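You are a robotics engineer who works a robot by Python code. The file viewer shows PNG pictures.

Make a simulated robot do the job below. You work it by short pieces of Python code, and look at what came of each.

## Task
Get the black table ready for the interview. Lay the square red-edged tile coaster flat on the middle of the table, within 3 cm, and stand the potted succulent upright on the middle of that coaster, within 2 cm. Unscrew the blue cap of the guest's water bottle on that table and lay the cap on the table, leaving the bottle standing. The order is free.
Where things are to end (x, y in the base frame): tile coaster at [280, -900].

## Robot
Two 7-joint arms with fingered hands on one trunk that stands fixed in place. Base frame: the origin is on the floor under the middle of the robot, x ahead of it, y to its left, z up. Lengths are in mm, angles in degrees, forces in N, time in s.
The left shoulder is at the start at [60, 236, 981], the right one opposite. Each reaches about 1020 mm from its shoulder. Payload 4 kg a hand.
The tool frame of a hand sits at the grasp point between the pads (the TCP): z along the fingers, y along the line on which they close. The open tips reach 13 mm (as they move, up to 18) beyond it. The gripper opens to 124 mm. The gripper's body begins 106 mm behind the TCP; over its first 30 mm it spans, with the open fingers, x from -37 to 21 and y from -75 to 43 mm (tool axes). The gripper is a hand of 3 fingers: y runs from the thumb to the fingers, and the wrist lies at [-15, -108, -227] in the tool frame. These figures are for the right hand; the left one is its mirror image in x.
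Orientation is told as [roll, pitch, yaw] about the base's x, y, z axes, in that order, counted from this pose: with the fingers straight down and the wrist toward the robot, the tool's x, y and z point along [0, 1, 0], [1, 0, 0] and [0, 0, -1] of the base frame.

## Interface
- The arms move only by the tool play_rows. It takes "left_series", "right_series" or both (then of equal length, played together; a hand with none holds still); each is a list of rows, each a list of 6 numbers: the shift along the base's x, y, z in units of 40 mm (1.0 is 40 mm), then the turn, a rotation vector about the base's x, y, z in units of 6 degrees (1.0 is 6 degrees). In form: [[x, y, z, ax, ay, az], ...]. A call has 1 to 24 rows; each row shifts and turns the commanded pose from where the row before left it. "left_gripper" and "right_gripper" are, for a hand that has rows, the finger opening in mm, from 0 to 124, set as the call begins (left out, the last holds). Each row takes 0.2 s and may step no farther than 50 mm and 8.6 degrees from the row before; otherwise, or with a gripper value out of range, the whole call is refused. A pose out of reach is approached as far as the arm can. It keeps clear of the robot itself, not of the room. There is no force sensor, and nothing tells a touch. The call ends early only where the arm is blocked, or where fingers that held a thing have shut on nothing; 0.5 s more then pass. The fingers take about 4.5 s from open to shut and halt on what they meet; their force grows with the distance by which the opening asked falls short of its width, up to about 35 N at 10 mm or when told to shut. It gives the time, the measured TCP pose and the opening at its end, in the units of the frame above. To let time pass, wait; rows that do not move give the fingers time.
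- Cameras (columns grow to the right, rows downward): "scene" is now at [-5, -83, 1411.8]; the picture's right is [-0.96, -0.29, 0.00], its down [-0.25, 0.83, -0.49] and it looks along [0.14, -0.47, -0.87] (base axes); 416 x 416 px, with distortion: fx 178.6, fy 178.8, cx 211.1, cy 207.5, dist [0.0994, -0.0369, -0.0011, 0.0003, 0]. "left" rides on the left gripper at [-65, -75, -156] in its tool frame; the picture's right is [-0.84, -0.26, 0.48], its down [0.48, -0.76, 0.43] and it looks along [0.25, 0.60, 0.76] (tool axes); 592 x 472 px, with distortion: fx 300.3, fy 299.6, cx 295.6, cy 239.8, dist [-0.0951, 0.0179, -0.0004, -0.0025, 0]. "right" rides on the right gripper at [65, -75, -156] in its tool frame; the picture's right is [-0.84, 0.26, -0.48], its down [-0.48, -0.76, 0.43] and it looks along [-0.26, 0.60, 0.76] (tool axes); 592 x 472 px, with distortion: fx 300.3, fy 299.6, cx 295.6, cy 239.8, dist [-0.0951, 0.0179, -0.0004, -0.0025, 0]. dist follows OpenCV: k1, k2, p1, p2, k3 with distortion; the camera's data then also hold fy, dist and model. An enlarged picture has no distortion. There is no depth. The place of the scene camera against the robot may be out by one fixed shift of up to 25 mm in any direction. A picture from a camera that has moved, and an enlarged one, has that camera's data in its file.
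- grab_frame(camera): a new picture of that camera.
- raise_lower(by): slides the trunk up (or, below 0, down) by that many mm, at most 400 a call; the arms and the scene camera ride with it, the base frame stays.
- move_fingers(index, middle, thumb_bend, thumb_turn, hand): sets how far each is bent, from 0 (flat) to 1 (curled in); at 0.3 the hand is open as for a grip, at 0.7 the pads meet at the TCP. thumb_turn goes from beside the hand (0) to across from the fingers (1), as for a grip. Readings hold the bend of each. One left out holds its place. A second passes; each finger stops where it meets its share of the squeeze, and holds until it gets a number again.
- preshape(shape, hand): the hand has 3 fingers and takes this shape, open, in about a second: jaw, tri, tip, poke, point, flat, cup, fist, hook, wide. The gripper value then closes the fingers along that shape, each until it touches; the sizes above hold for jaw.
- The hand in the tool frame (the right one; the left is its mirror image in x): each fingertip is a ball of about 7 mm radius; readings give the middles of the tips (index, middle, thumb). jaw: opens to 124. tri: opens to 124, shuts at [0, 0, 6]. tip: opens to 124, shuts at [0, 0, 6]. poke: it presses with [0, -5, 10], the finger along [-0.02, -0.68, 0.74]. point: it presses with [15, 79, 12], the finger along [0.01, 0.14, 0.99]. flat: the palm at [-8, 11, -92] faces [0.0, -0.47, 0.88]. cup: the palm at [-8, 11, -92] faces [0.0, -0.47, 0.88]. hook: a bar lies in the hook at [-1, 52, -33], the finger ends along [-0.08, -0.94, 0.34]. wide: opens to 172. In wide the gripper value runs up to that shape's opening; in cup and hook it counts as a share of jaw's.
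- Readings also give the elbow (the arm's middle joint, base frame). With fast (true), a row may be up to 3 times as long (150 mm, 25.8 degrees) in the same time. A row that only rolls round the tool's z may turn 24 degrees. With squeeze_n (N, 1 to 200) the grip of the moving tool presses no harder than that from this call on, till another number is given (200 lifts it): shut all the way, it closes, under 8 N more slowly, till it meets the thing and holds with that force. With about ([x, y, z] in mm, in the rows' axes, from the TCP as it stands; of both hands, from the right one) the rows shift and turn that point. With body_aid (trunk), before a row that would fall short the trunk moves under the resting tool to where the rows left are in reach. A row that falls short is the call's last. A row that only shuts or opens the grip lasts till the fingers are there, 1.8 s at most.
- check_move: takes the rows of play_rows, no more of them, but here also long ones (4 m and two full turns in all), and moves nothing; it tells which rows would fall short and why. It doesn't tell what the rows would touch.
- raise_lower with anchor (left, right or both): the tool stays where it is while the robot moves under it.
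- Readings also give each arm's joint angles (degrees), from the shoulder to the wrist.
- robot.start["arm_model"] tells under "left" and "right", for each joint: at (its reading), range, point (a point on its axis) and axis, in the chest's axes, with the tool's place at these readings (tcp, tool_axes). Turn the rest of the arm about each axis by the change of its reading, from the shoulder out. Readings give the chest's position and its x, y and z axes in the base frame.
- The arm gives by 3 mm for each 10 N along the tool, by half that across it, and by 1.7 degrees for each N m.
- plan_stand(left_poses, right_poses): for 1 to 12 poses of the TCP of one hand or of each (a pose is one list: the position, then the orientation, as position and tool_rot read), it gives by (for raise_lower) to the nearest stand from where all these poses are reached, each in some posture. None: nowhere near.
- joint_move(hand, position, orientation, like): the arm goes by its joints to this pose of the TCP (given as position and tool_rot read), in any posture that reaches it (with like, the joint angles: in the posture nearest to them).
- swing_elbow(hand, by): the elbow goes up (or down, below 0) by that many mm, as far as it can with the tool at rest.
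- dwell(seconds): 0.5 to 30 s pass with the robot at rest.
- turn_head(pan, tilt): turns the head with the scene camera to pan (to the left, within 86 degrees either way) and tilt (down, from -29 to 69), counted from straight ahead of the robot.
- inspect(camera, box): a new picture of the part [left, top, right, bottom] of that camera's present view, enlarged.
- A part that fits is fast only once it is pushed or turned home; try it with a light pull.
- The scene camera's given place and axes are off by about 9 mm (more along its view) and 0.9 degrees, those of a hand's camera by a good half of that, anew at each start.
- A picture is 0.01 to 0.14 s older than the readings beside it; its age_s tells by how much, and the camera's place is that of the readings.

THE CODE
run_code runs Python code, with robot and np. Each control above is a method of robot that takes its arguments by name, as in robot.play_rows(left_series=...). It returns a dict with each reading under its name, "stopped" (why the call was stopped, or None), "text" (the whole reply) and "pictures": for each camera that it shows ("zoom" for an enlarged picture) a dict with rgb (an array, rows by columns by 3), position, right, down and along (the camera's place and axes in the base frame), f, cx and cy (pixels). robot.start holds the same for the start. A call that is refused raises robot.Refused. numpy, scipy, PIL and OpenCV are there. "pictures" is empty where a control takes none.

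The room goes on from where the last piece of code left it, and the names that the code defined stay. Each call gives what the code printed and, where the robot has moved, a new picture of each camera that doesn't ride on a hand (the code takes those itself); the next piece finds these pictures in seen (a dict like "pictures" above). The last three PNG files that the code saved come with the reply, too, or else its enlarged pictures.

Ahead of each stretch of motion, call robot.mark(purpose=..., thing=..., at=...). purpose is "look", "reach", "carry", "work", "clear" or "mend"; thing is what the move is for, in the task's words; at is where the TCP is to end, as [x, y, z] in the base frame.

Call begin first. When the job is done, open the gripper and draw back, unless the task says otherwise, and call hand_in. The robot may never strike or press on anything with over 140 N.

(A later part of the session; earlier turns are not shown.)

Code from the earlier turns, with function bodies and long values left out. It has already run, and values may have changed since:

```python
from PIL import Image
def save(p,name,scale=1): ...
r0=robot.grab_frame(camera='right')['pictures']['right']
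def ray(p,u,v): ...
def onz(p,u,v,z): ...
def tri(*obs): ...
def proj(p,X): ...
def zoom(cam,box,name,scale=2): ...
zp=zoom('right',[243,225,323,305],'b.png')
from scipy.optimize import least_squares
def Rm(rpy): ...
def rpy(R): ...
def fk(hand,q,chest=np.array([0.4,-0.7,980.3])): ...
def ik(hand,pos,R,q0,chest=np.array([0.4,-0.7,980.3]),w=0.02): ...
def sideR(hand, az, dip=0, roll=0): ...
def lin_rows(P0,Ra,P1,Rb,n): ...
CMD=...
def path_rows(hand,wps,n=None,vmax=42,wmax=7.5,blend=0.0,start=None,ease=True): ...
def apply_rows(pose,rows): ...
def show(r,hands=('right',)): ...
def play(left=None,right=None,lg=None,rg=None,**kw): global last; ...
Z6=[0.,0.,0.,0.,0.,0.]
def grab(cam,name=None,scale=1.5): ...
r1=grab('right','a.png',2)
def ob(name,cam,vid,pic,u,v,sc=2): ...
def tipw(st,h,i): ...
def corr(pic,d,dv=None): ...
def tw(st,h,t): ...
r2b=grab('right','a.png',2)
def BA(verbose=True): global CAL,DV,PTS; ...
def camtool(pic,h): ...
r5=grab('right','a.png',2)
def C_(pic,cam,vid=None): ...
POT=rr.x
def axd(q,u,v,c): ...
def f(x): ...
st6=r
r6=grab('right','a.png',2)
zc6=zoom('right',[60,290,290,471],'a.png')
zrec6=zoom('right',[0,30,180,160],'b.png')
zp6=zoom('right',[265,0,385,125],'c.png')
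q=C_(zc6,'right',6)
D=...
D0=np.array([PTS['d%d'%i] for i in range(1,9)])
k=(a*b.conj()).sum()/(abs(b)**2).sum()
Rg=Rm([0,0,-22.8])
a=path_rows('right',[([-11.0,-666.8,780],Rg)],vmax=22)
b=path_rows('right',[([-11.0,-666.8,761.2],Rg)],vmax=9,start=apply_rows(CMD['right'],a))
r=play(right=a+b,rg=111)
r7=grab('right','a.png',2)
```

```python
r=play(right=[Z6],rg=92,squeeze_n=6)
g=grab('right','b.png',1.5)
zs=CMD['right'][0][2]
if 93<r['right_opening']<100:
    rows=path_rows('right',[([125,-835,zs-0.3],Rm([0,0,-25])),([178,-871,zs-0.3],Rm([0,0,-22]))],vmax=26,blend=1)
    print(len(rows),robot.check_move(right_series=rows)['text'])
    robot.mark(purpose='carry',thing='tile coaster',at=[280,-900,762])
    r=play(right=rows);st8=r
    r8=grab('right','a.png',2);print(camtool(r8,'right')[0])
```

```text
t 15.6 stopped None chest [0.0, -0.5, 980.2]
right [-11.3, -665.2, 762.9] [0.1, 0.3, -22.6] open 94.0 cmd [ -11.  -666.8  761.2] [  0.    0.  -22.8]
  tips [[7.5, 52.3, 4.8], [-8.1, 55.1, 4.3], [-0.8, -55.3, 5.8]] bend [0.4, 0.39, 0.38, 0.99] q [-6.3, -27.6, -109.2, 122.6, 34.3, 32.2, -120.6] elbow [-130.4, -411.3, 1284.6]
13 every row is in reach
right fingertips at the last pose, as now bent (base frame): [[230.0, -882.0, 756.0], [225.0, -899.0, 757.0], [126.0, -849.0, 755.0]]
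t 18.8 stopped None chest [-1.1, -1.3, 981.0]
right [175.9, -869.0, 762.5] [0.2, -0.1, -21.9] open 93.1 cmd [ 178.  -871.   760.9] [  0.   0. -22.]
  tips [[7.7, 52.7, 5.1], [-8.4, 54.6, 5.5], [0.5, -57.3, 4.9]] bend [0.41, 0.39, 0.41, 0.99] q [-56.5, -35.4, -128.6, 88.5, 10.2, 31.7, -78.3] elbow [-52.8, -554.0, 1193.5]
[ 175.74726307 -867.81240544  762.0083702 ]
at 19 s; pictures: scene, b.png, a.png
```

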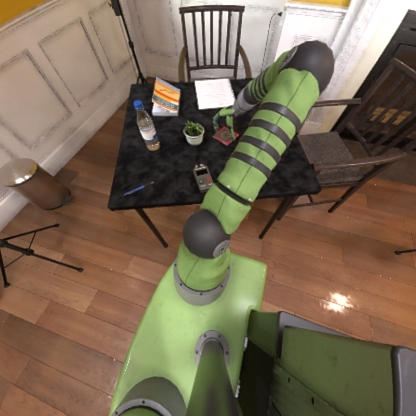

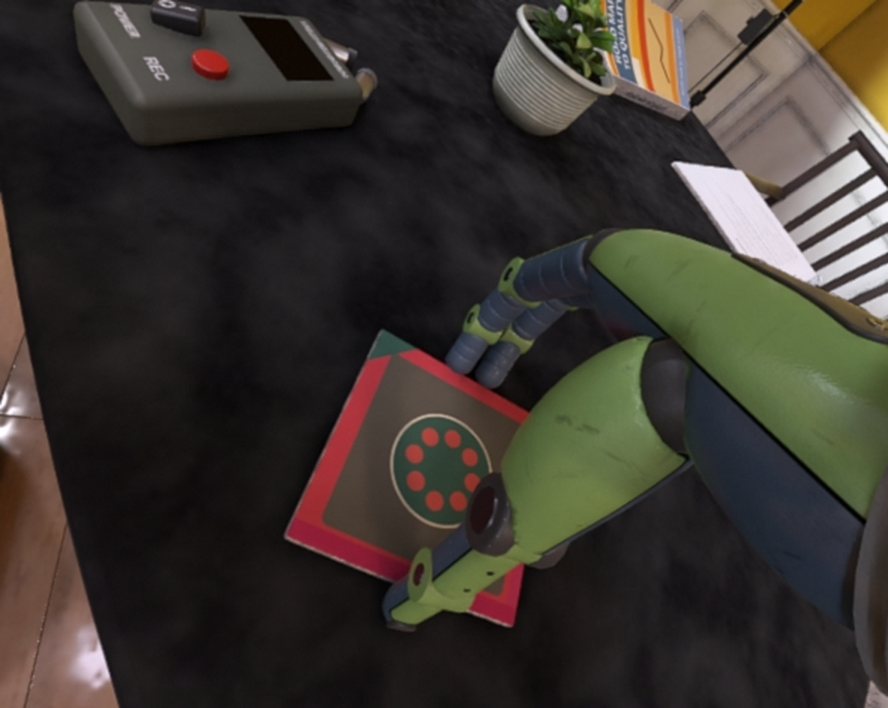

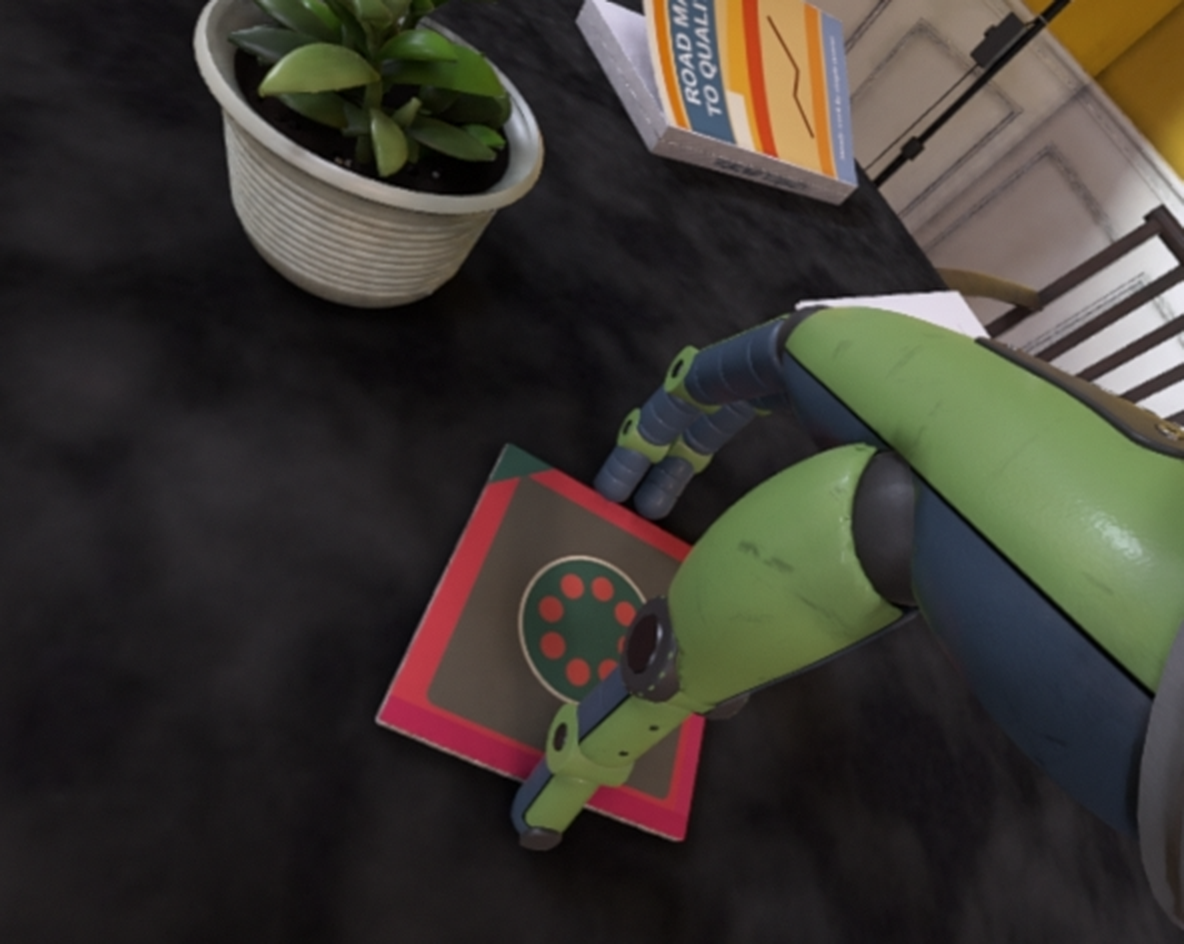

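```python
print(onz(C_(r8,'right'),590/2,628/2,755.5))
rows=path_rows('right',[([284,-903,zs-0.4],Rm([0,0,-16]))],vmax=24)
r=play(right=rows);st9=r
r9=grab('right','a.png',2);print(camtool(r9,'right')[0])
s9=zoom('scene',[165,85,235,155],'b.png')
```

```text
[ 175.09064286 -867.19106439  755.5       ]
t 20.7 stopped None chest [-0.8, -1.5, 980.7]
right [281.9, -901.8, 762.7] [0.1, 0.2, -16.2] open 92.4 cmd [ 284.  -903.   760.8] [  0.   0. -16.]
  tips [[9.7, 52.8, 5.4], [-9.0, 54.6, 4.1], [0.3, -56.8, 4.9]] bend [0.41, 0.39, 0.4, 0.99] q [-71.2, -42.6, -128.0, 74.5, -7.6, 37.0, -63.1] elbow [-3.9, -594.9, 1145.0]
[ 282.92791377 -901.11534806  762.98272034]
b.png (416, 416, 3)
at 21 s; pictures: scene, a.png, b.png
```

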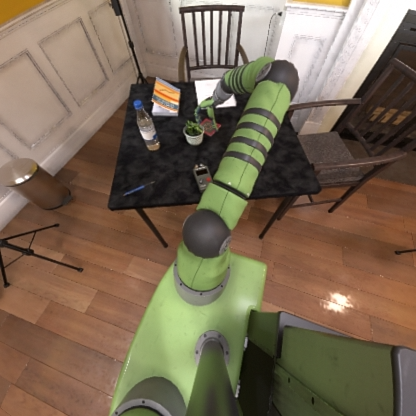

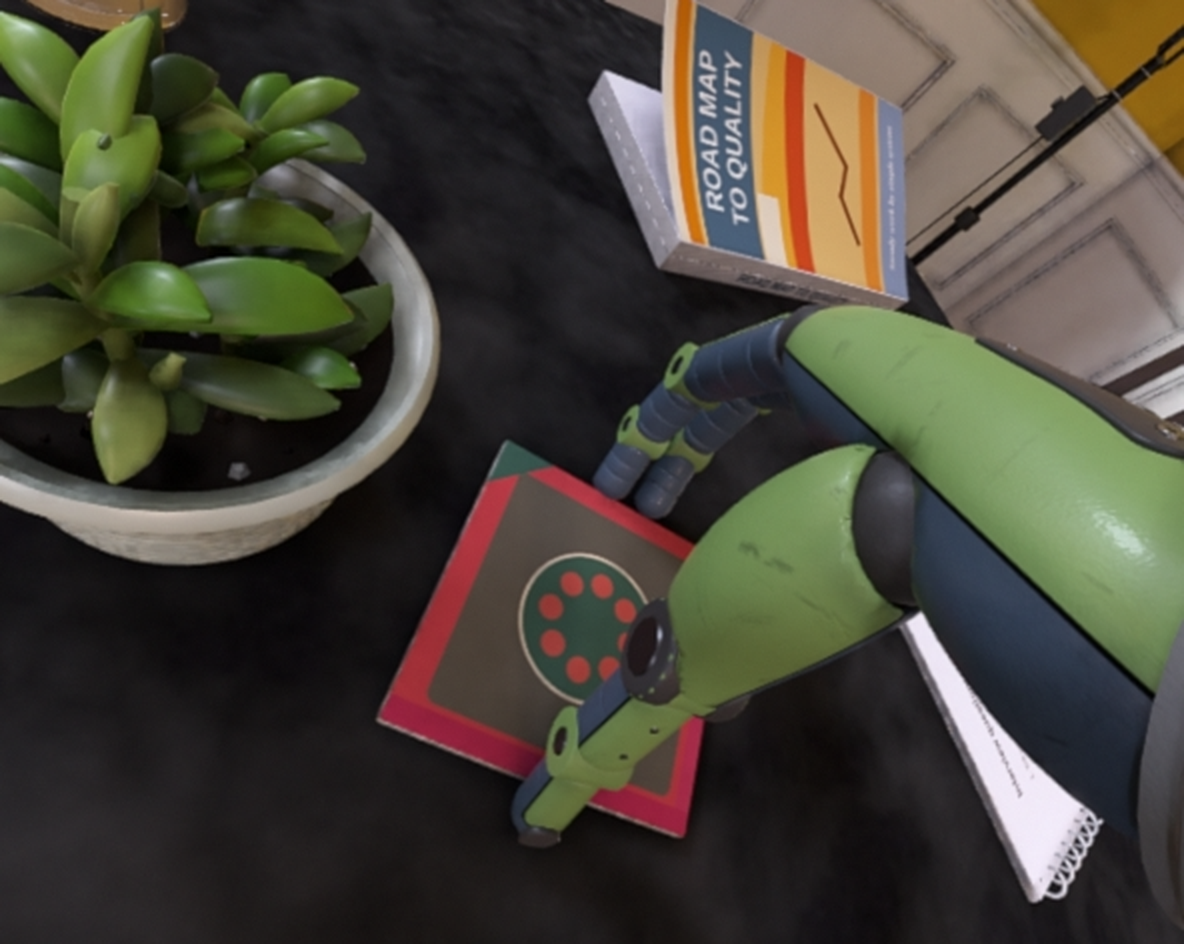

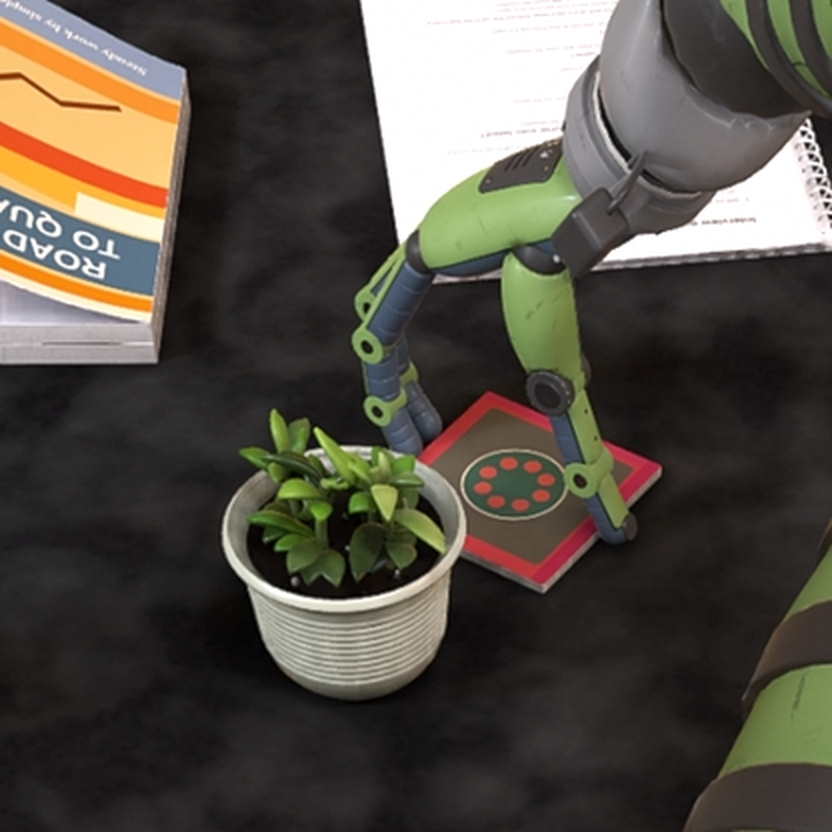

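```python
q=C_(r9,'right');qs=C_(s9,'scene',100)
print('coaster',onz(q,590/2,626/2,755.5),onz(qs,514/2,484/2,755.5),tri((q,590/2,626/2),(qs,514/2,484/2)))
P_,R_=camtool(r9,'right')
for n,a,b in [('th IP',(560,738),(579,479)),('th MCP',(645,640),(546,393)),('DIP',(626,425),(378,411)),('PIP',(676,366),(367,346))]:
    X,e=tri((q,a[0]/2,a[1]/2),(qs,b[0]/2,b[1]/2));print(n,(R_.T@(X-P_)).round(1),e)
def onx(pic,u,v,x,h='right'):
    P_,R_=camtool(pic,h);o,d=ray(C_(pic,h),u,v);o=R_.T@(o-P_);d=R_.T@d;return (o+d*(x-o[0])/d[0]).round(1)
for nm,pic,pts in [('124',r0,[(552,809),(641,711),(638,403),(682,358)]),('114',r1,[(553,797),(643,707),(637,410),(685,362)]),('108',r2b,[(555,810),(647,712),(636,413),(683,362)]),('92',r9,[(560,738),(645,640),(626,425),(676,366)]),('85',r6,[(567,700),(646,615),(624,432),(674,371)])]:
    print(nm,[onx(pic,u/2,v/2,x) for (u,v),x in zip(pts,(8,12,17,19))])
for n in ('leaf1','leaf2','leaf3','leaf4','leaf5'):
    d=PTS[n]-np.r_[POT[:2],0];print(n,np.hypot(*d[:2]).round(1),np.degrees(np.arctan2(d[1],d[0])).round(),d[2].round())
for n,a,b in [('l6',(zp,588,672),(114,484)),('l7',(zp,825,540),(354,318)),('l8',(zp,782,625),(340,405)),('l9',(zp,745,562),(212,318)),('l10',(zp,866,358),(365,160))]:
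    X,e=tri((C_(a[0],'right',0),a[1]/2,a[2]/2),(q,b[0]/2,b[1]/2));d=X-np.r_[POT[:2],0];print(n,np.hypot(*d[:2]).round(1),np.degrees(np.arctan2(d[1],d[0])).round(),d[2].round(),e)
print([ (np.linalg.norm(onz(q,u/2,v/2,POT[2])[:2]-POT[:2])).round(1) for u,v in [(440,340),(400,240),(400,445),(170,533),(0,500)]])
```

```text
coaster [ 283.13705268 -901.08605532  755.5       ] [ 281.04202248 -899.85797189  755.5       ] (array([ 282.7, -901.9,  754. ]), [0.9, 0.9])
th IP [  9.4 -42.2 -17.3] [0.9, 0.9]
th MCP [ 14.6 -28.  -56.6] [1.0, 1.0]
DIP [ 17.7  61.3 -14.9] [0.7, 0.7]
PIP [ 19.9  62.7 -47.1] [0.3, 0.3]
124 [array([  8. , -57.6, -19.8]), array([ 12. , -40.8, -56.1]), array([ 17. ,  70.8, -18.6]), array([ 19. ,  66.5, -48.3])]
114 [array([  8. , -54.9, -18.5]), array([ 12. , -40. , -56.5]), array([ 17. ,  66.5, -19.7]), array([ 19. ,  62.2, -51. ])]
108 [array([  8. , -57.8, -21.5]), array([ 12. , -41.3, -58.4]), array([ 17. ,  65. , -19.6]), array([ 19. ,  63.4, -49.6])]
92 [array([  8. , -40.4, -12.7]), array([ 12. , -24.5, -51.2]), array([ 17. ,  63.4, -13.8]), array([ 19. ,  65.2, -45.5])]
85 [array([  8. , -30. , -10.1]), array([ 12. , -17.9, -49.1]), array([ 17. ,  59.8, -14. ]), array([ 19. ,  63.2, -45. ])]
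leaf1 57.4 154.0 833.0
leaf2 43.7 135.0 847.0
leaf3 8.8 42.0 862.0
leaf4 31.2 26.0 851.0
leaf5 40.5 -28.0 847.0
l6 40.9 -175.0 815.0 [0.0, 0.0]
l7 31.8 -99.0 830.0 [0.1, 0.1]
l8 37.1 -116.0 818.0 [0.2, 0.2]
l9 28.5 -151.0 843.0 [0.1, 0.1]
l10 34.6 -45.0 841.0 [0.2, 0.2]
[np.float64(51.0), np.float64(51.2), np.float64(50.1), np.float64(48.7), np.float64(48.1)]
at 21 s; pictures: none, as the robot has not moved
```

```python
Rp=Rm([0,-15,-78]);hd=np.array([np.cos(np.radians(-78)),np.sin(np.radians(-78)),0])
off=np.array([1.5,-1.5,-1.5])
Pp=np.r_[POT[:2],790]-2.5*hd
P=CMD['right'][0]
a=[[0,0,0.3/40,0,0,0],[0,0,0.7/40,0,0,0],[0,0,4/40,0,0,0],[0,0,14/40,0,0,0],[0,0,28/40,0,0,0]]
b=path_rows('right',[([286,-893,850],Rm([0,-2,-24])),([300,-835,888],Rm([0,-8,-46])),(Pp+off+[0,0,92],Rm([0,-14,-70])),(Pp+off+[0,0,66],Rp)],blend=1,start=apply_rows(CMD['right'],a),ease=False,vmax=36,wmax=7.2)
b=b[:-1]+[list(np.array(b[-1])*0.7),list(np.array(b[-1])*0.3)]
rows=a+b
HP=np.array([[0,-69,2],[0,-58,-20],[0,-41,-56],[8,69,5],[-9,69,5],[9,71,-19]])
pose=CMD['right']
for rw in rows:
    pose=apply_rows(pose,[rw]);W=pose[0]+HP@pose[1].T
    print(pose[0].round(),rpy(pose[1]).round(),[(int(np.linalg.norm(w[:2]-POT[:2])),int(w[2])) for w in W[[0,1,3,4]]])
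print(len(rows),robot.check_move(right_series=rows)['text'])
```

```text
[ 284. -903.  761.] [  0.   0. -16.] [(141, 759), (136, 781), (140, 756), (155, 756)]
[ 284. -903.  762.] [  0.   0. -16.] [(141, 759), (136, 781), (140, 756), (155, 756)]
[ 284. -903.  766.] [  0.   0. -16.] [(141, 763), (136, 785), (140, 760), (155, 760)]
[ 284. -903.  780.] [  0.   0. -16.] [(141, 777), (136, 799), (140, 774), (155, 774)]
[ 284. -903.  808.] [  0.   0. -16.] [(141, 805), (136, 827), (140, 802), (155, 802)]
[ 286. -893.  838.] [ -0.  -2. -23.] [(125, 834), (121, 856), (138, 835), (152, 835)]
[ 290. -878.  858.] [ -0.  -3. -29.] [(105, 851), (102, 874), (132, 857), (144, 857)]
[ 294. -861.  871.] [ -0.  -5. -36.] [(84, 862), (81, 885), (122, 872), (133, 872)]
[ 298. -843.  881.] [ -0.  -7. -43.] [(66, 870), (62, 893), (112, 884), (120, 884)]
[ 302. -826.  885.] [ -0.  -9. -50.] [(54, 872), (49, 895), (101, 891), (108, 891)]
[ 306. -809.  885.] [ -0. -11. -57.] [(50, 869), (44, 893), (91, 892), (95, 892)]
[ 310. -793.  882.] [ -0. -12. -64.] [(56, 864), (50, 888), (79, 891), (81, 891)]
[ 313. -782.  873.] [ -0. -14. -71.] [(63, 854), (58, 878), (71, 884), (71, 884)]
[ 314. -779.  860.] [ -0. -15. -76.] [(65, 840), (60, 864), (68, 872), (68, 872)]
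[ 314. -778.  854.] [  0. -15. -78.] [(66, 834), (61, 858), (67, 867), (67, 867)]
15 every row is in reach
right fingertips at the last pose, as now bent (base frame): [[333.0, -827.0, 864.0], [316.0, -832.0, 865.0], [302.0, -726.0, 836.0]]
at 21 s; pictures: scene
```

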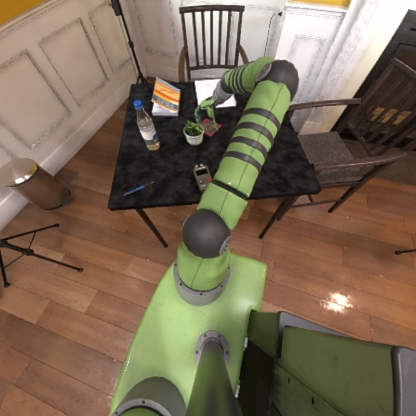

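```python
robot.mark(purpose='reach',thing='potted succulent',at=[round(float(x)) for x in Pp])
r=play(right=rows,rg=124,squeeze_n=200);st10=r
r10=grab('right','a.png',2);print(camtool(r10,'right')[0])
s10=zoom('scene',[165,95,235,165],'b.png')
```

```text
t 25.6 stopped None chest [1.5, -1.3, 981.0]
right [313.3, -777.2, 854.6] [0.2, -15.1, -77.9] open 123.5 cmd [ 313.9 -778.4  854.5] [  0. -15. -78.]
  tips [[7.9, 69.8, 5.4], [-8.8, 68.6, 5.7], [0.4, -69.5, 1.3]] bend [0.3, 0.3, 0.3, 0.98] q [-76.8, -7.9, -132.6, 122.5, 52.3, -31.4, -50.3] elbow [70.0, -448.7, 1317.2]
[ 313.93488426 -776.30711798  854.55403819]
b.png (416, 416, 3)
at 26 s; pictures: scene, a.png, b.png
```

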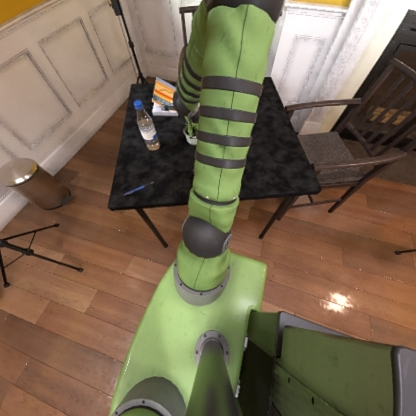

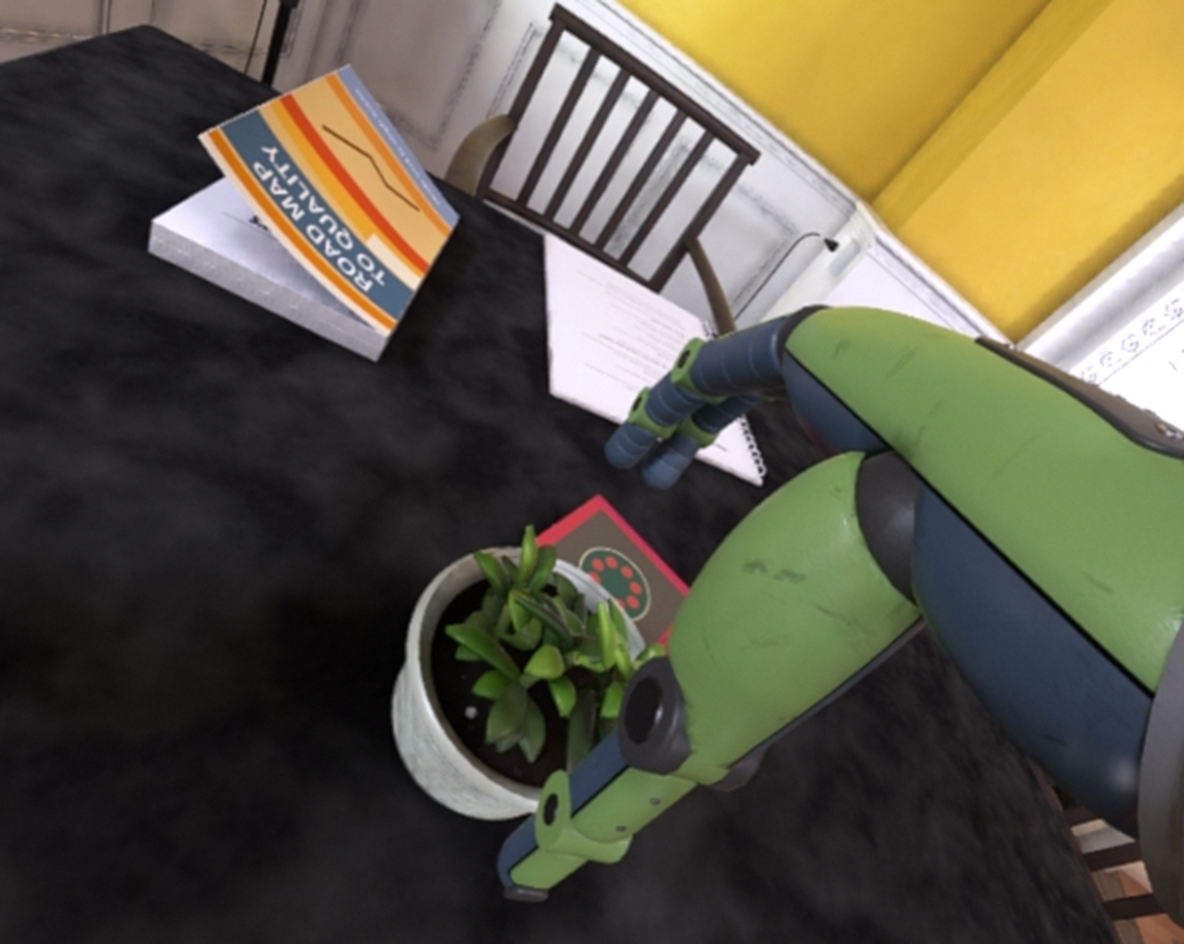

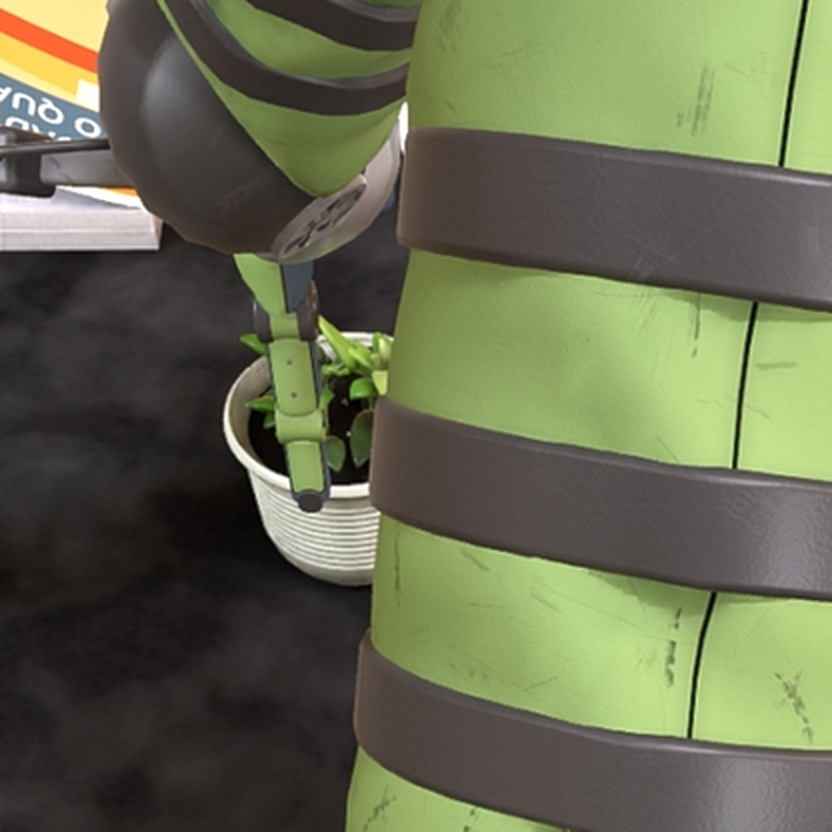

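```python
from PIL import ImageDraw
def circ(c,rad,z,n=72): t=np.linspace(0,2*np.pi,n);return np.c_[c[0]+rad*np.cos(t),c[1]+rad*np.sin(t),np.full(n,z)]
def overlay(pic,q,sets,name,sc=2):
    im=Image.fromarray(pic['rgb']);im=im.resize((im.width*sc,im.height*sc),Image.LANCZOS);d=ImageDraw.Draw(im)
    for X,col in sets:
        for u,v in (proj(q,X)+0.5)*sc-0.5: d.ellipse([u-1.5,v-1.5,u+1.5,v+1.5],fill=col)
    im.save(name)
zp10=robot.inspect(camera='right',box=[170,235,380,420])['pictures']['zoom']
overlay(zp10,C_(zp10,'right'),[(circ(POT[:2],POT[3],POT[2]),'red'),(circ([282,-901],23,755.5),'cyan')],'a.png')
print({n:(proj(C_(zp10,'right'),PTS[n])*2).round() for n in ('leaf3','leaf4','leaf5')})
```

```text
{'leaf3': array([[715., 330.]]), 'leaf4': array([[500., 320.]]), 'leaf5': array([[540., 139.]])}
at 26 s; pictures: a.png
```

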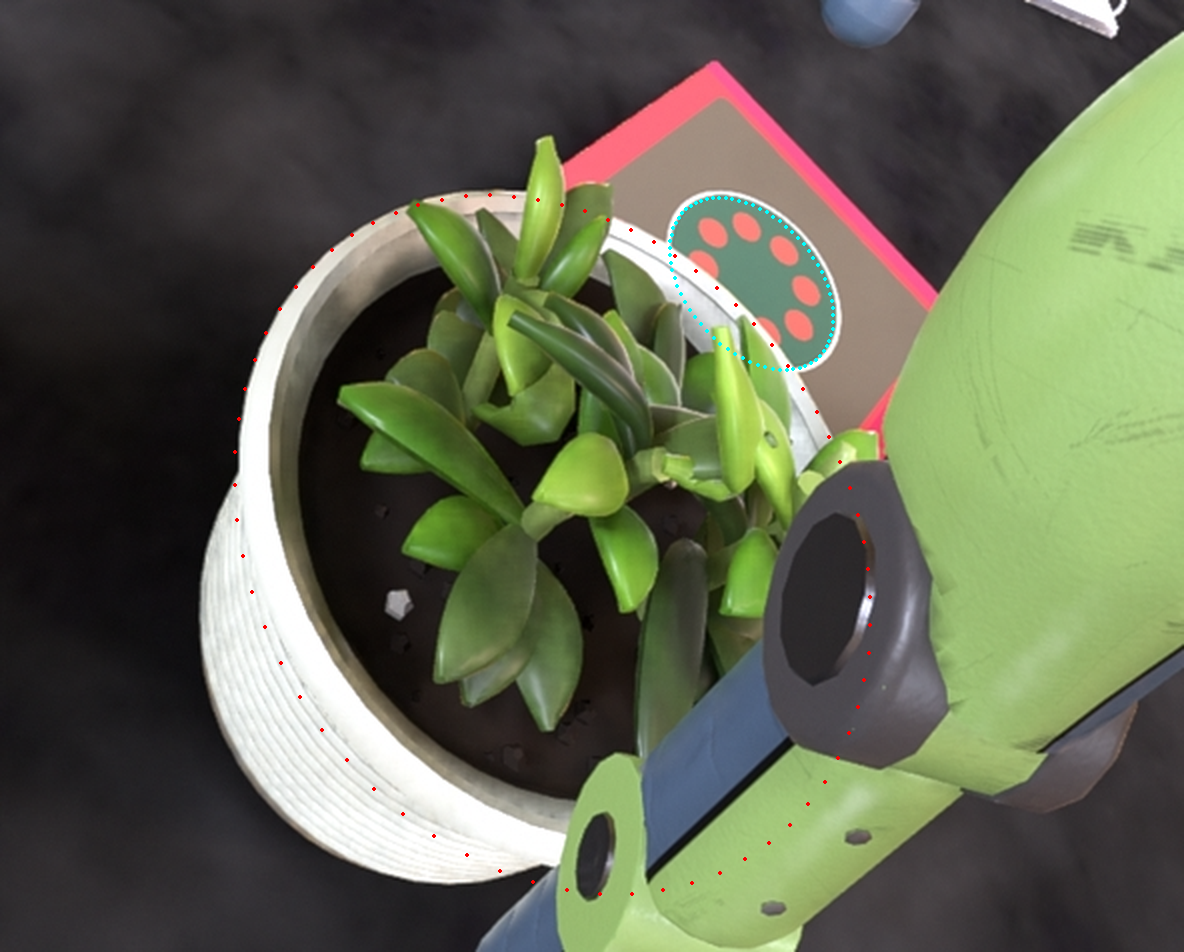

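```python
P=CMD['right'][0]
rows=path_rows('right',[(P+[-1.8,-1.0,-65],None)],vmax=17)
r=play(right=rows);st11=r
r11=grab('right','a.png',2)
if not r['stopped'] and abs(r['right_position'][2]-CMD['right'][0][2])<3.5:
    r=play(right=[Z6],rg=85,squeeze_n=18);st12=r
    r12=grab('right','b.png',2)
    s12=zoom('scene',[165,95,235,165],'c.png')
```

```text
t 27.2 stopped None chest [1.4, -1.6, 980.7]
right [311.4, -777.9, 789.6] [0.1, -15.1, -77.8] open 123.5 cmd [ 312.1 -779.4  789.5] [  0. -15. -78.]
  tips [[7.9, 69.8, 5.4], [-8.8, 68.6, 5.7], [0.4, -69.5, 1.3]] bend [0.3, 0.3, 0.3, 0.98] q [-71.6, -21.3, -124.7, 123.4, 43.9, -43.2, -49.6] elbow [38.5, -515.7, 1265.2]
t 29.3 stopped None chest [1.5, -1.6, 980.6]
right [311.1, -778.1, 789.1] [0.1, -15.0, -77.8] open 94.0 cmd [ 312.1 -779.4  789.5] [  0. -15. -78.]
  tips [[8.1, 56.1, 6.1], [-9.0, 51.8, 5.3], [-0.3, -50.1, 8.0]] bend [0.39, 0.41, 0.39, 0.99] q [-71.6, -21.3, -124.7, 123.3, 43.8, -43.1, -49.6] elbow [38.7, -516.9, 1262.9]
c.png (416, 416, 3)
at 29 s; pictures: scene, a.png, b.png, c.png
```

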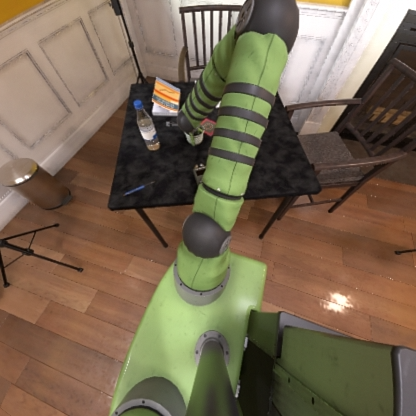

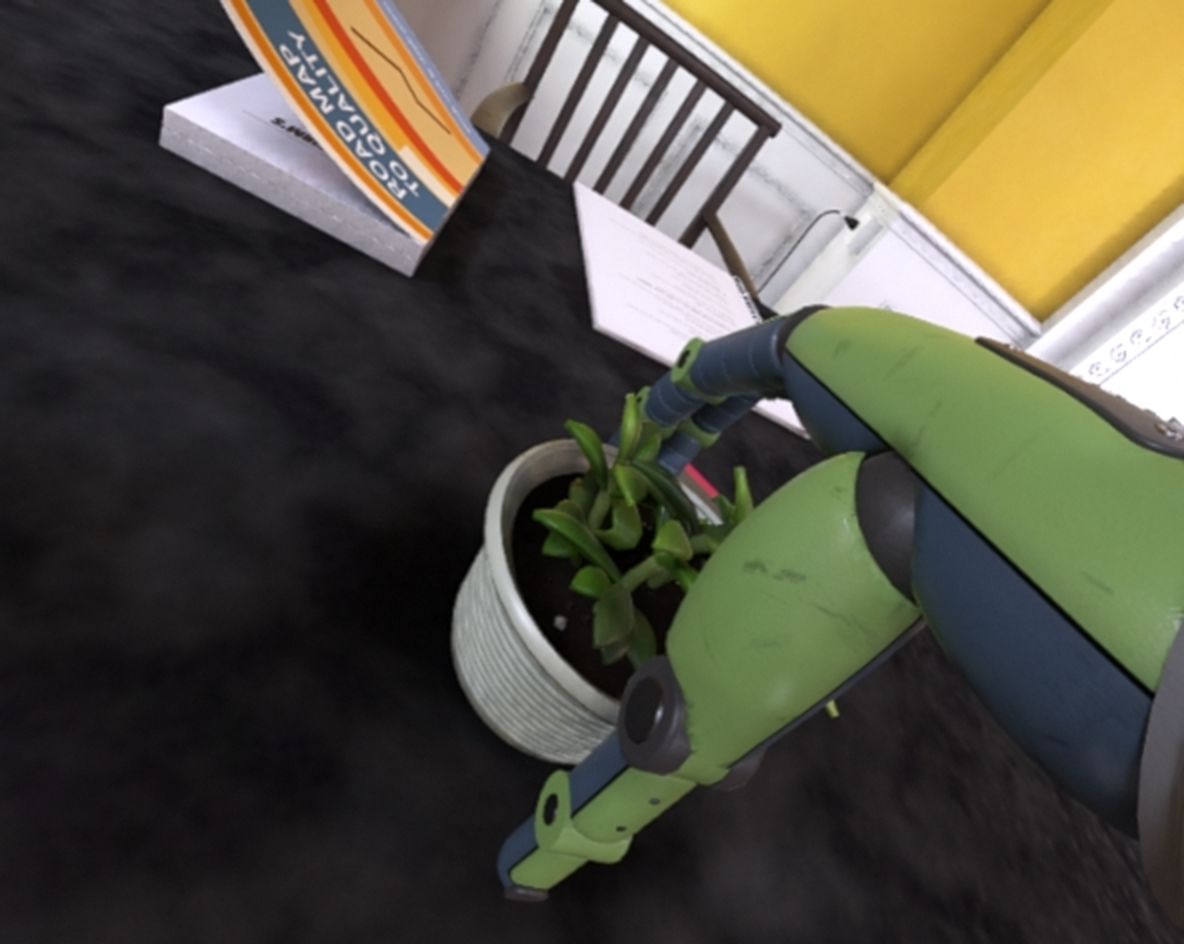

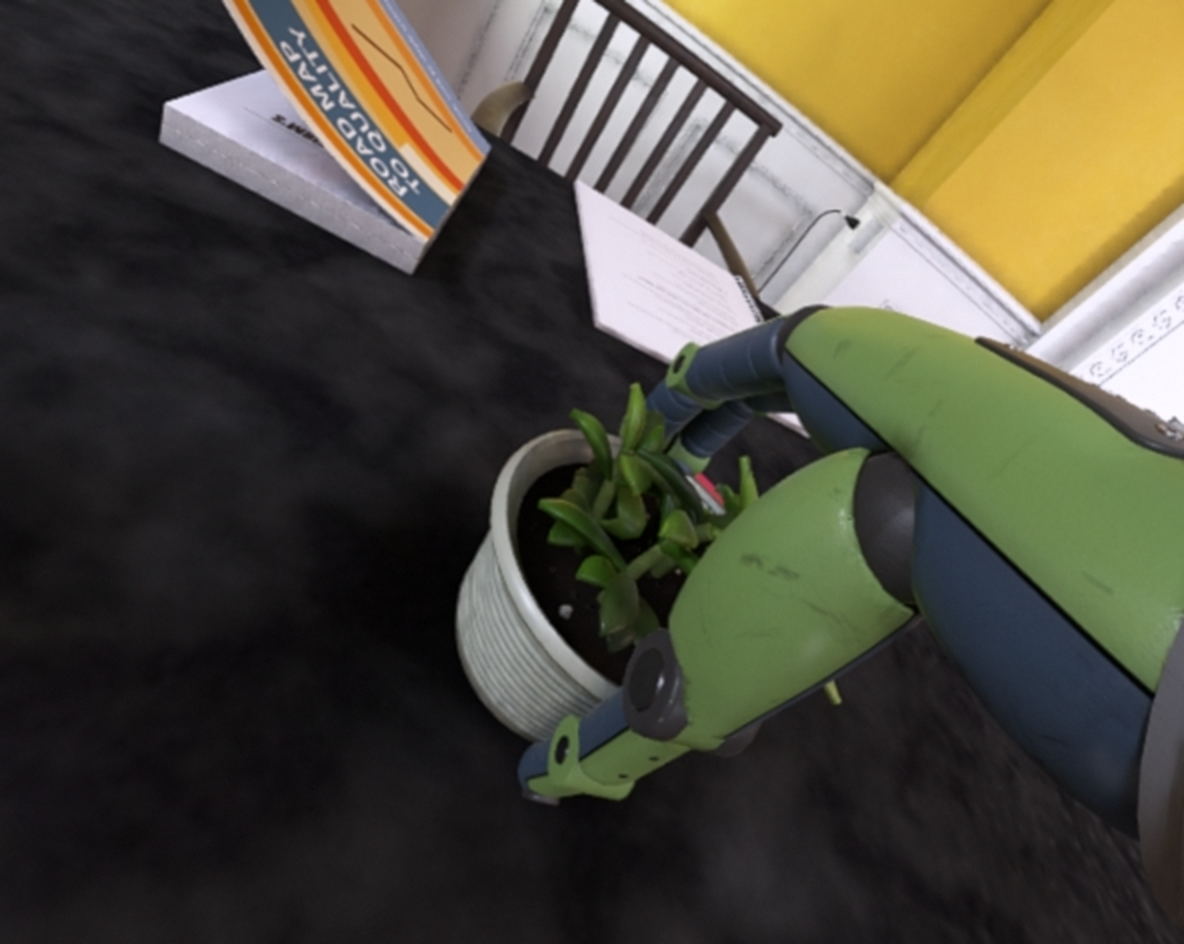

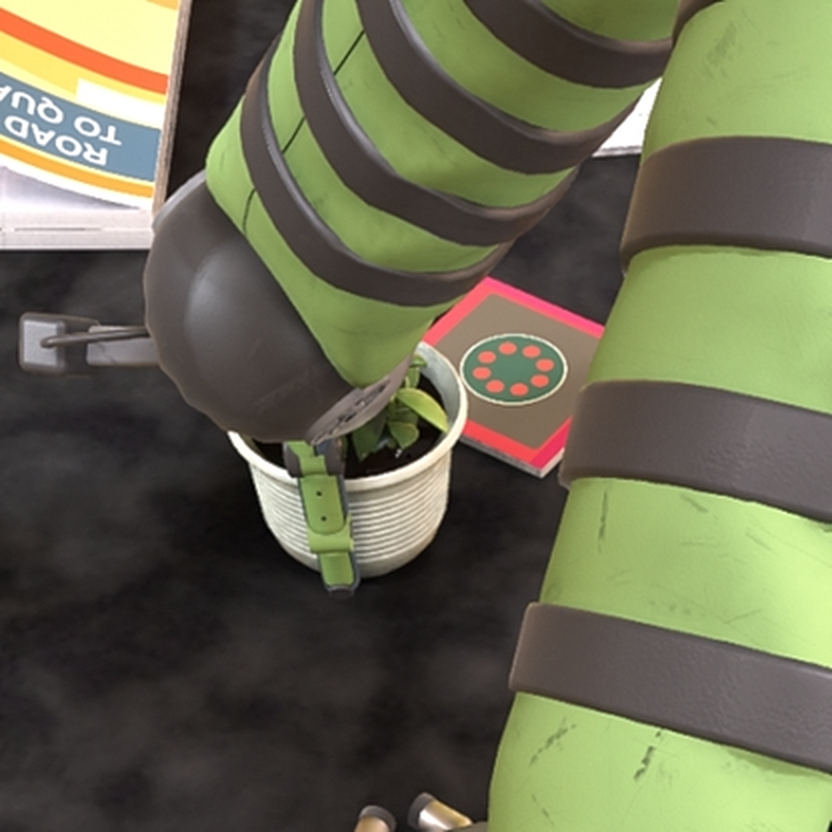

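```python
zq12=robot.inspect(camera='right',box=[215,180,400,390])['pictures']['zoom']
robot.mark(purpose='carry',thing='potted succulent',at=[280,-896,795])
P=CMD['right'][0]
r=play(right=path_rows('right',[(P+[0,-2,22],None)],vmax=10));st13=r
zq13=robot.inspect(camera='right',box=[215,180,400,390])['pictures']['zoom']
save(zq12,'a.png',2);save(zq13,'b.png',2)
s13=zoom('scene',[165,95,235,165],'c.png')
```

```text
t 30.8 stopped None chest [1.5, -1.6, 980.7]
right [311.5, -781.5, 811.6] [0.1, -15.1, -77.8] open 95.7 cmd [ 312.1 -781.4  811.5] [  0. -15. -78.]
  tips [[7.9, 58.9, 3.9], [-9.3, 54.9, 4.7], [-0.5, -52.3, 7.3]] bend [0.36, 0.39, 0.4, 0.99] q [-70.2, -17.8, -123.8, 122.8, 46.8, -39.8, -50.9] elbow [43.1, -501.0, 1279.8]
c.png (416, 416, 3)
at 31 s; pictures: scene, a.png, b.png, c.png
```

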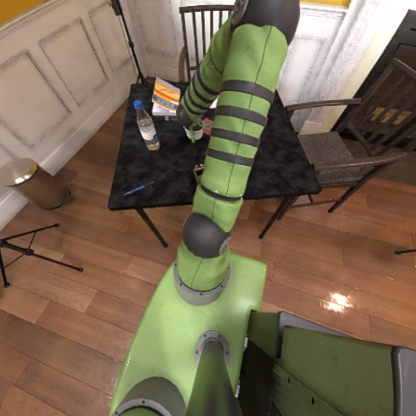

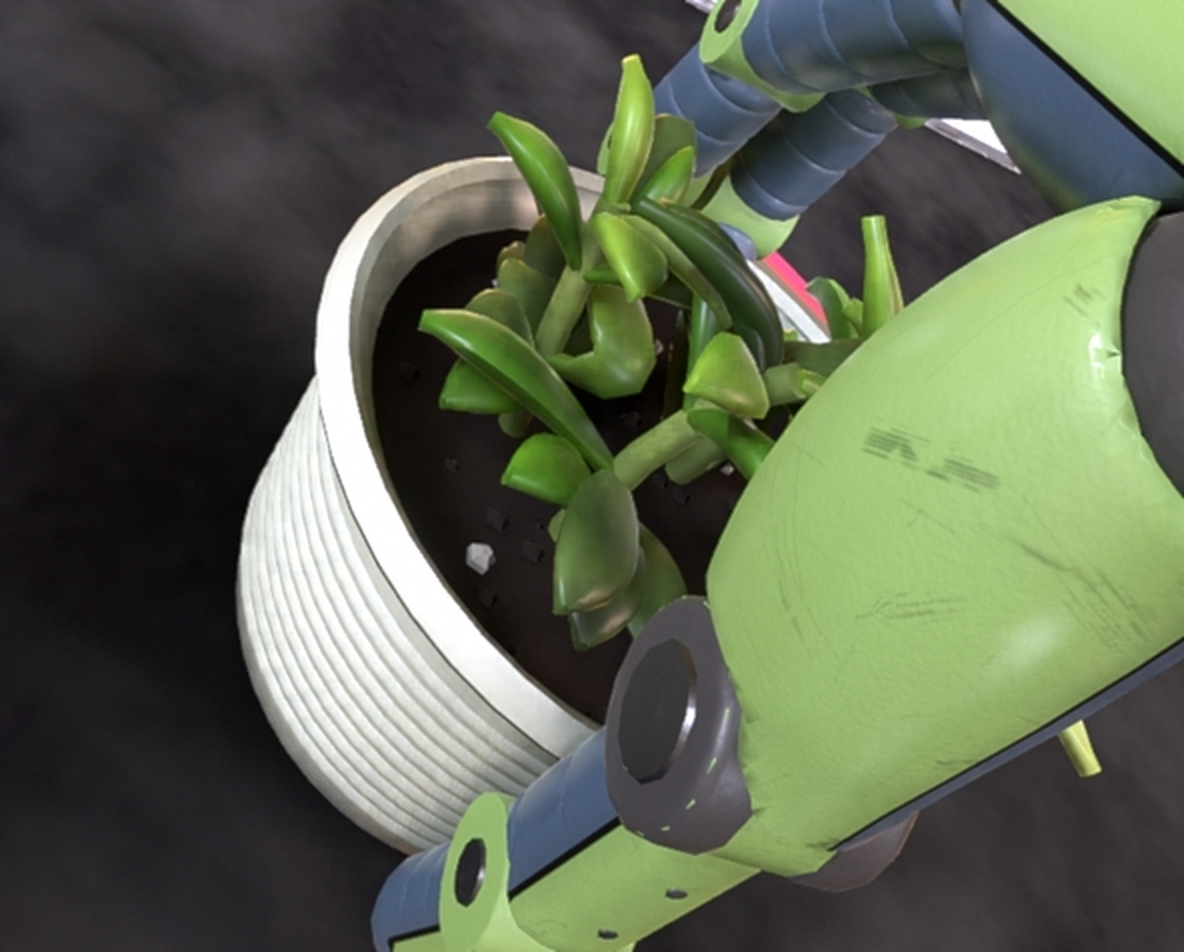

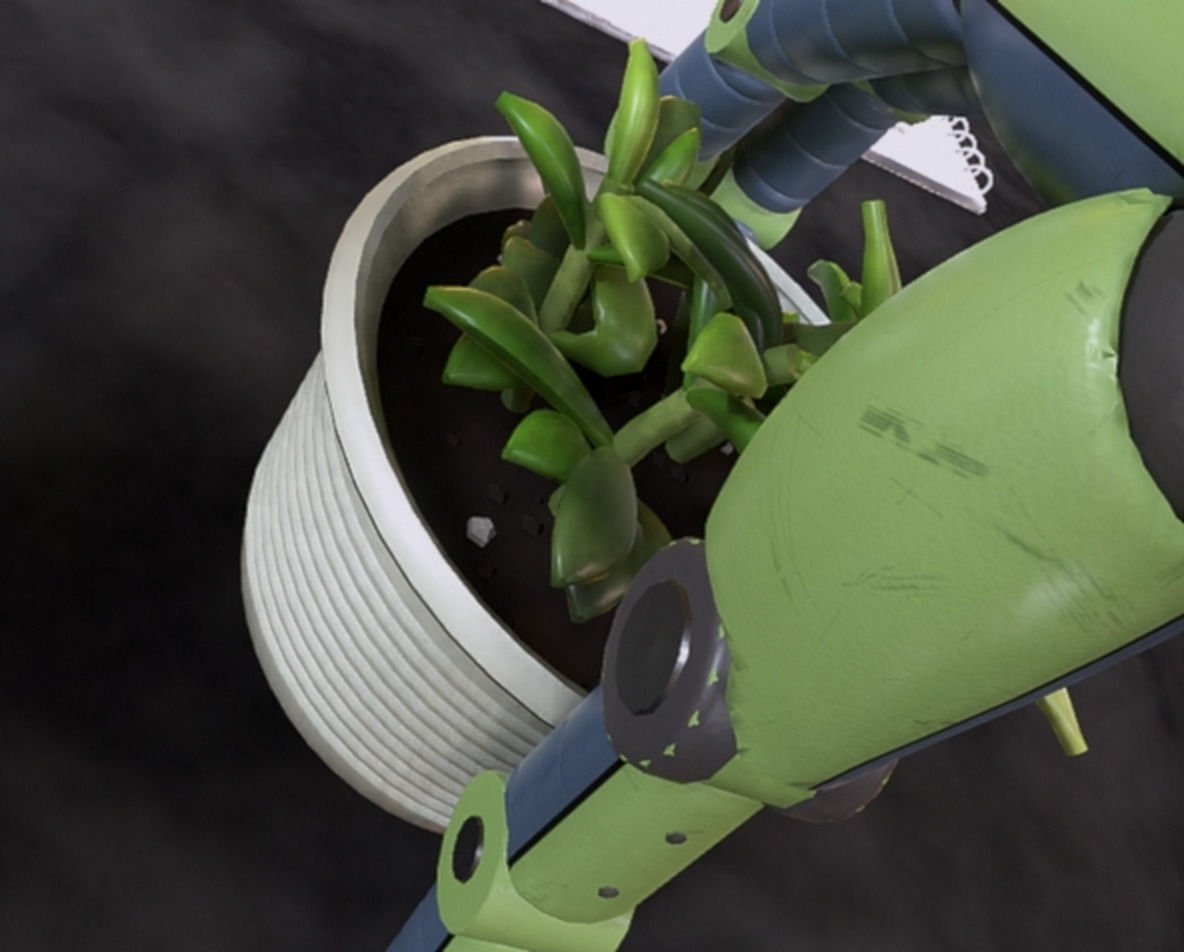

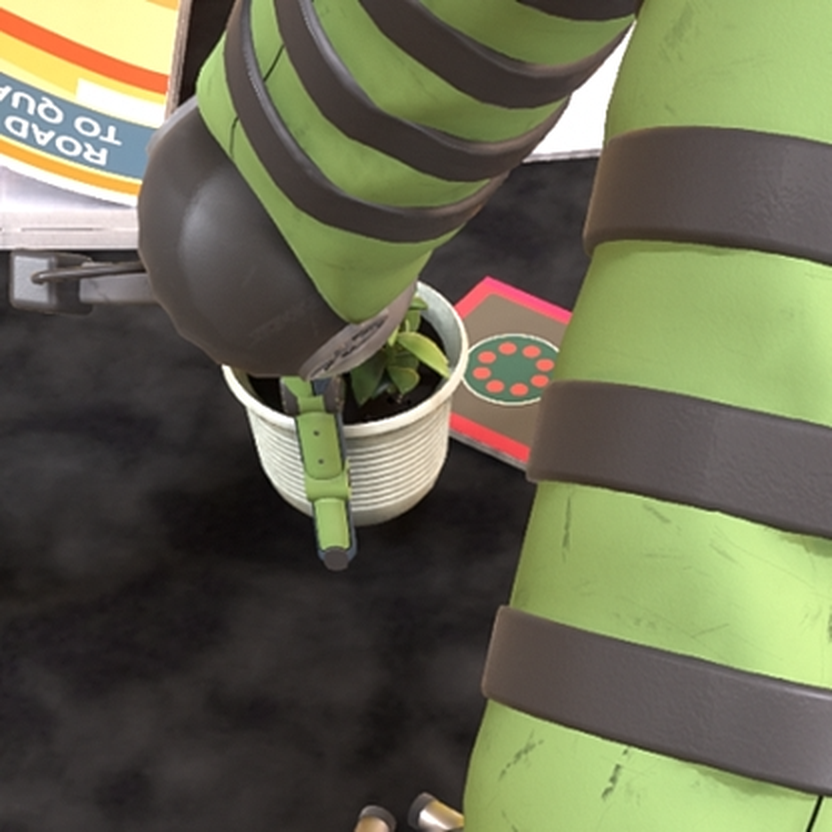

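```python
def fitrim(obs,x0,rad=50.2):
    def f(x): return [np.linalg.norm(onz(q,u/2,v/2,x[2])[:2]-x[:2])-rad for q,pts in obs for u,v in pts]
    rr=least_squares(f,x0);print(rr.x.round(1),rr.fun.round(1));return rr.x
c12=fitrim([(C_(zq12,'right'),[(500,156),(420,174),(345,240),(316,340),(335,470),(400,603),(480,697),(555,755)]),(C_(s12,'scene',100),[(468,398),(440,352),(455,440),(232,440),(370,487)])],[313,-783,814])
c13=fitrim([(C_(zq13,'right'),[(500,136),(420,155),(350,220),(321,320),(340,445),(400,570),(480,670),(550,726)]),(C_(s13,'scene',100),[(469,340),(440,294),(455,385),(225,378),(370,434)])],[313,-783,834])
P=CMD['right'][0]
tgt=np.r_[np.array([281.5,-901])-c13[:2],(c12[2]+6)-c13[2]]
print(tgt)
if abs(tgt[2]+15)<4:
    end=P+np.r_[tgt[:2],-16.3]
    a=path_rows('right',[(end+[0,0,15],None)],vmax=28)
    b=path_rows('right',[(end,None)],vmax=7,start=apply_rows(CMD['right'],a))
    print(robot.check_move(right_series=a+b)['text'])
    r=play(right=a+b);st14=r
    zq14=robot.inspect(camera='right',box=[215,180,400,390])['pictures']['zoom'];save(zq14,'b.png',2)
    r14=grab('right','a.png',2)
    s14=zoom('scene',[175,90,245,160],'c.png')
```

```text
[ 313.7 -781.4  816.4] [ 0.8 -0.2 -0.5 -0.2  0.   0.2 -0.1 -0.7 -0.1 -0.  -0.2  0.4  0.9]
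[ 315.  -787.8  837.8] [ 2.6  0.7 -0.5 -0.6 -0.4 -0.1  0.1 -0.3 -0.   0.5  0.   0.6  3.1]
[ -33.46749373 -113.15028279  -15.4481278 ]
every row is in reach
right fingertips at the last pose, as now bent (base frame): [[298.0, -949.0, 807.0], [281.0, -949.0, 805.0], [268.0, -846.0, 775.0]]
t 33.5 stopped None chest [1.3, -1.8, 980.6]
right [278.9, -895.5, 797.1] [0.0, -15.2, -77.8] open 93.7 cmd [ 278.6 -894.6  795.2] [  0. -15. -78.]
  tips [[8.3, 56.0, 5.4], [-8.5, 52.0, 4.7], [-0.9, -50.0, 7.8]] bend [0.39, 0.41, 0.39, 0.99] q [-66.5, -30.0, -123.2, 105.5, 48.8, -33.5, -67.5] elbow [2.2, -550.4, 1222.7]
c.png (416, 416, 3)
at 34 s; pictures: scene, b.png, a.png, c.png
```

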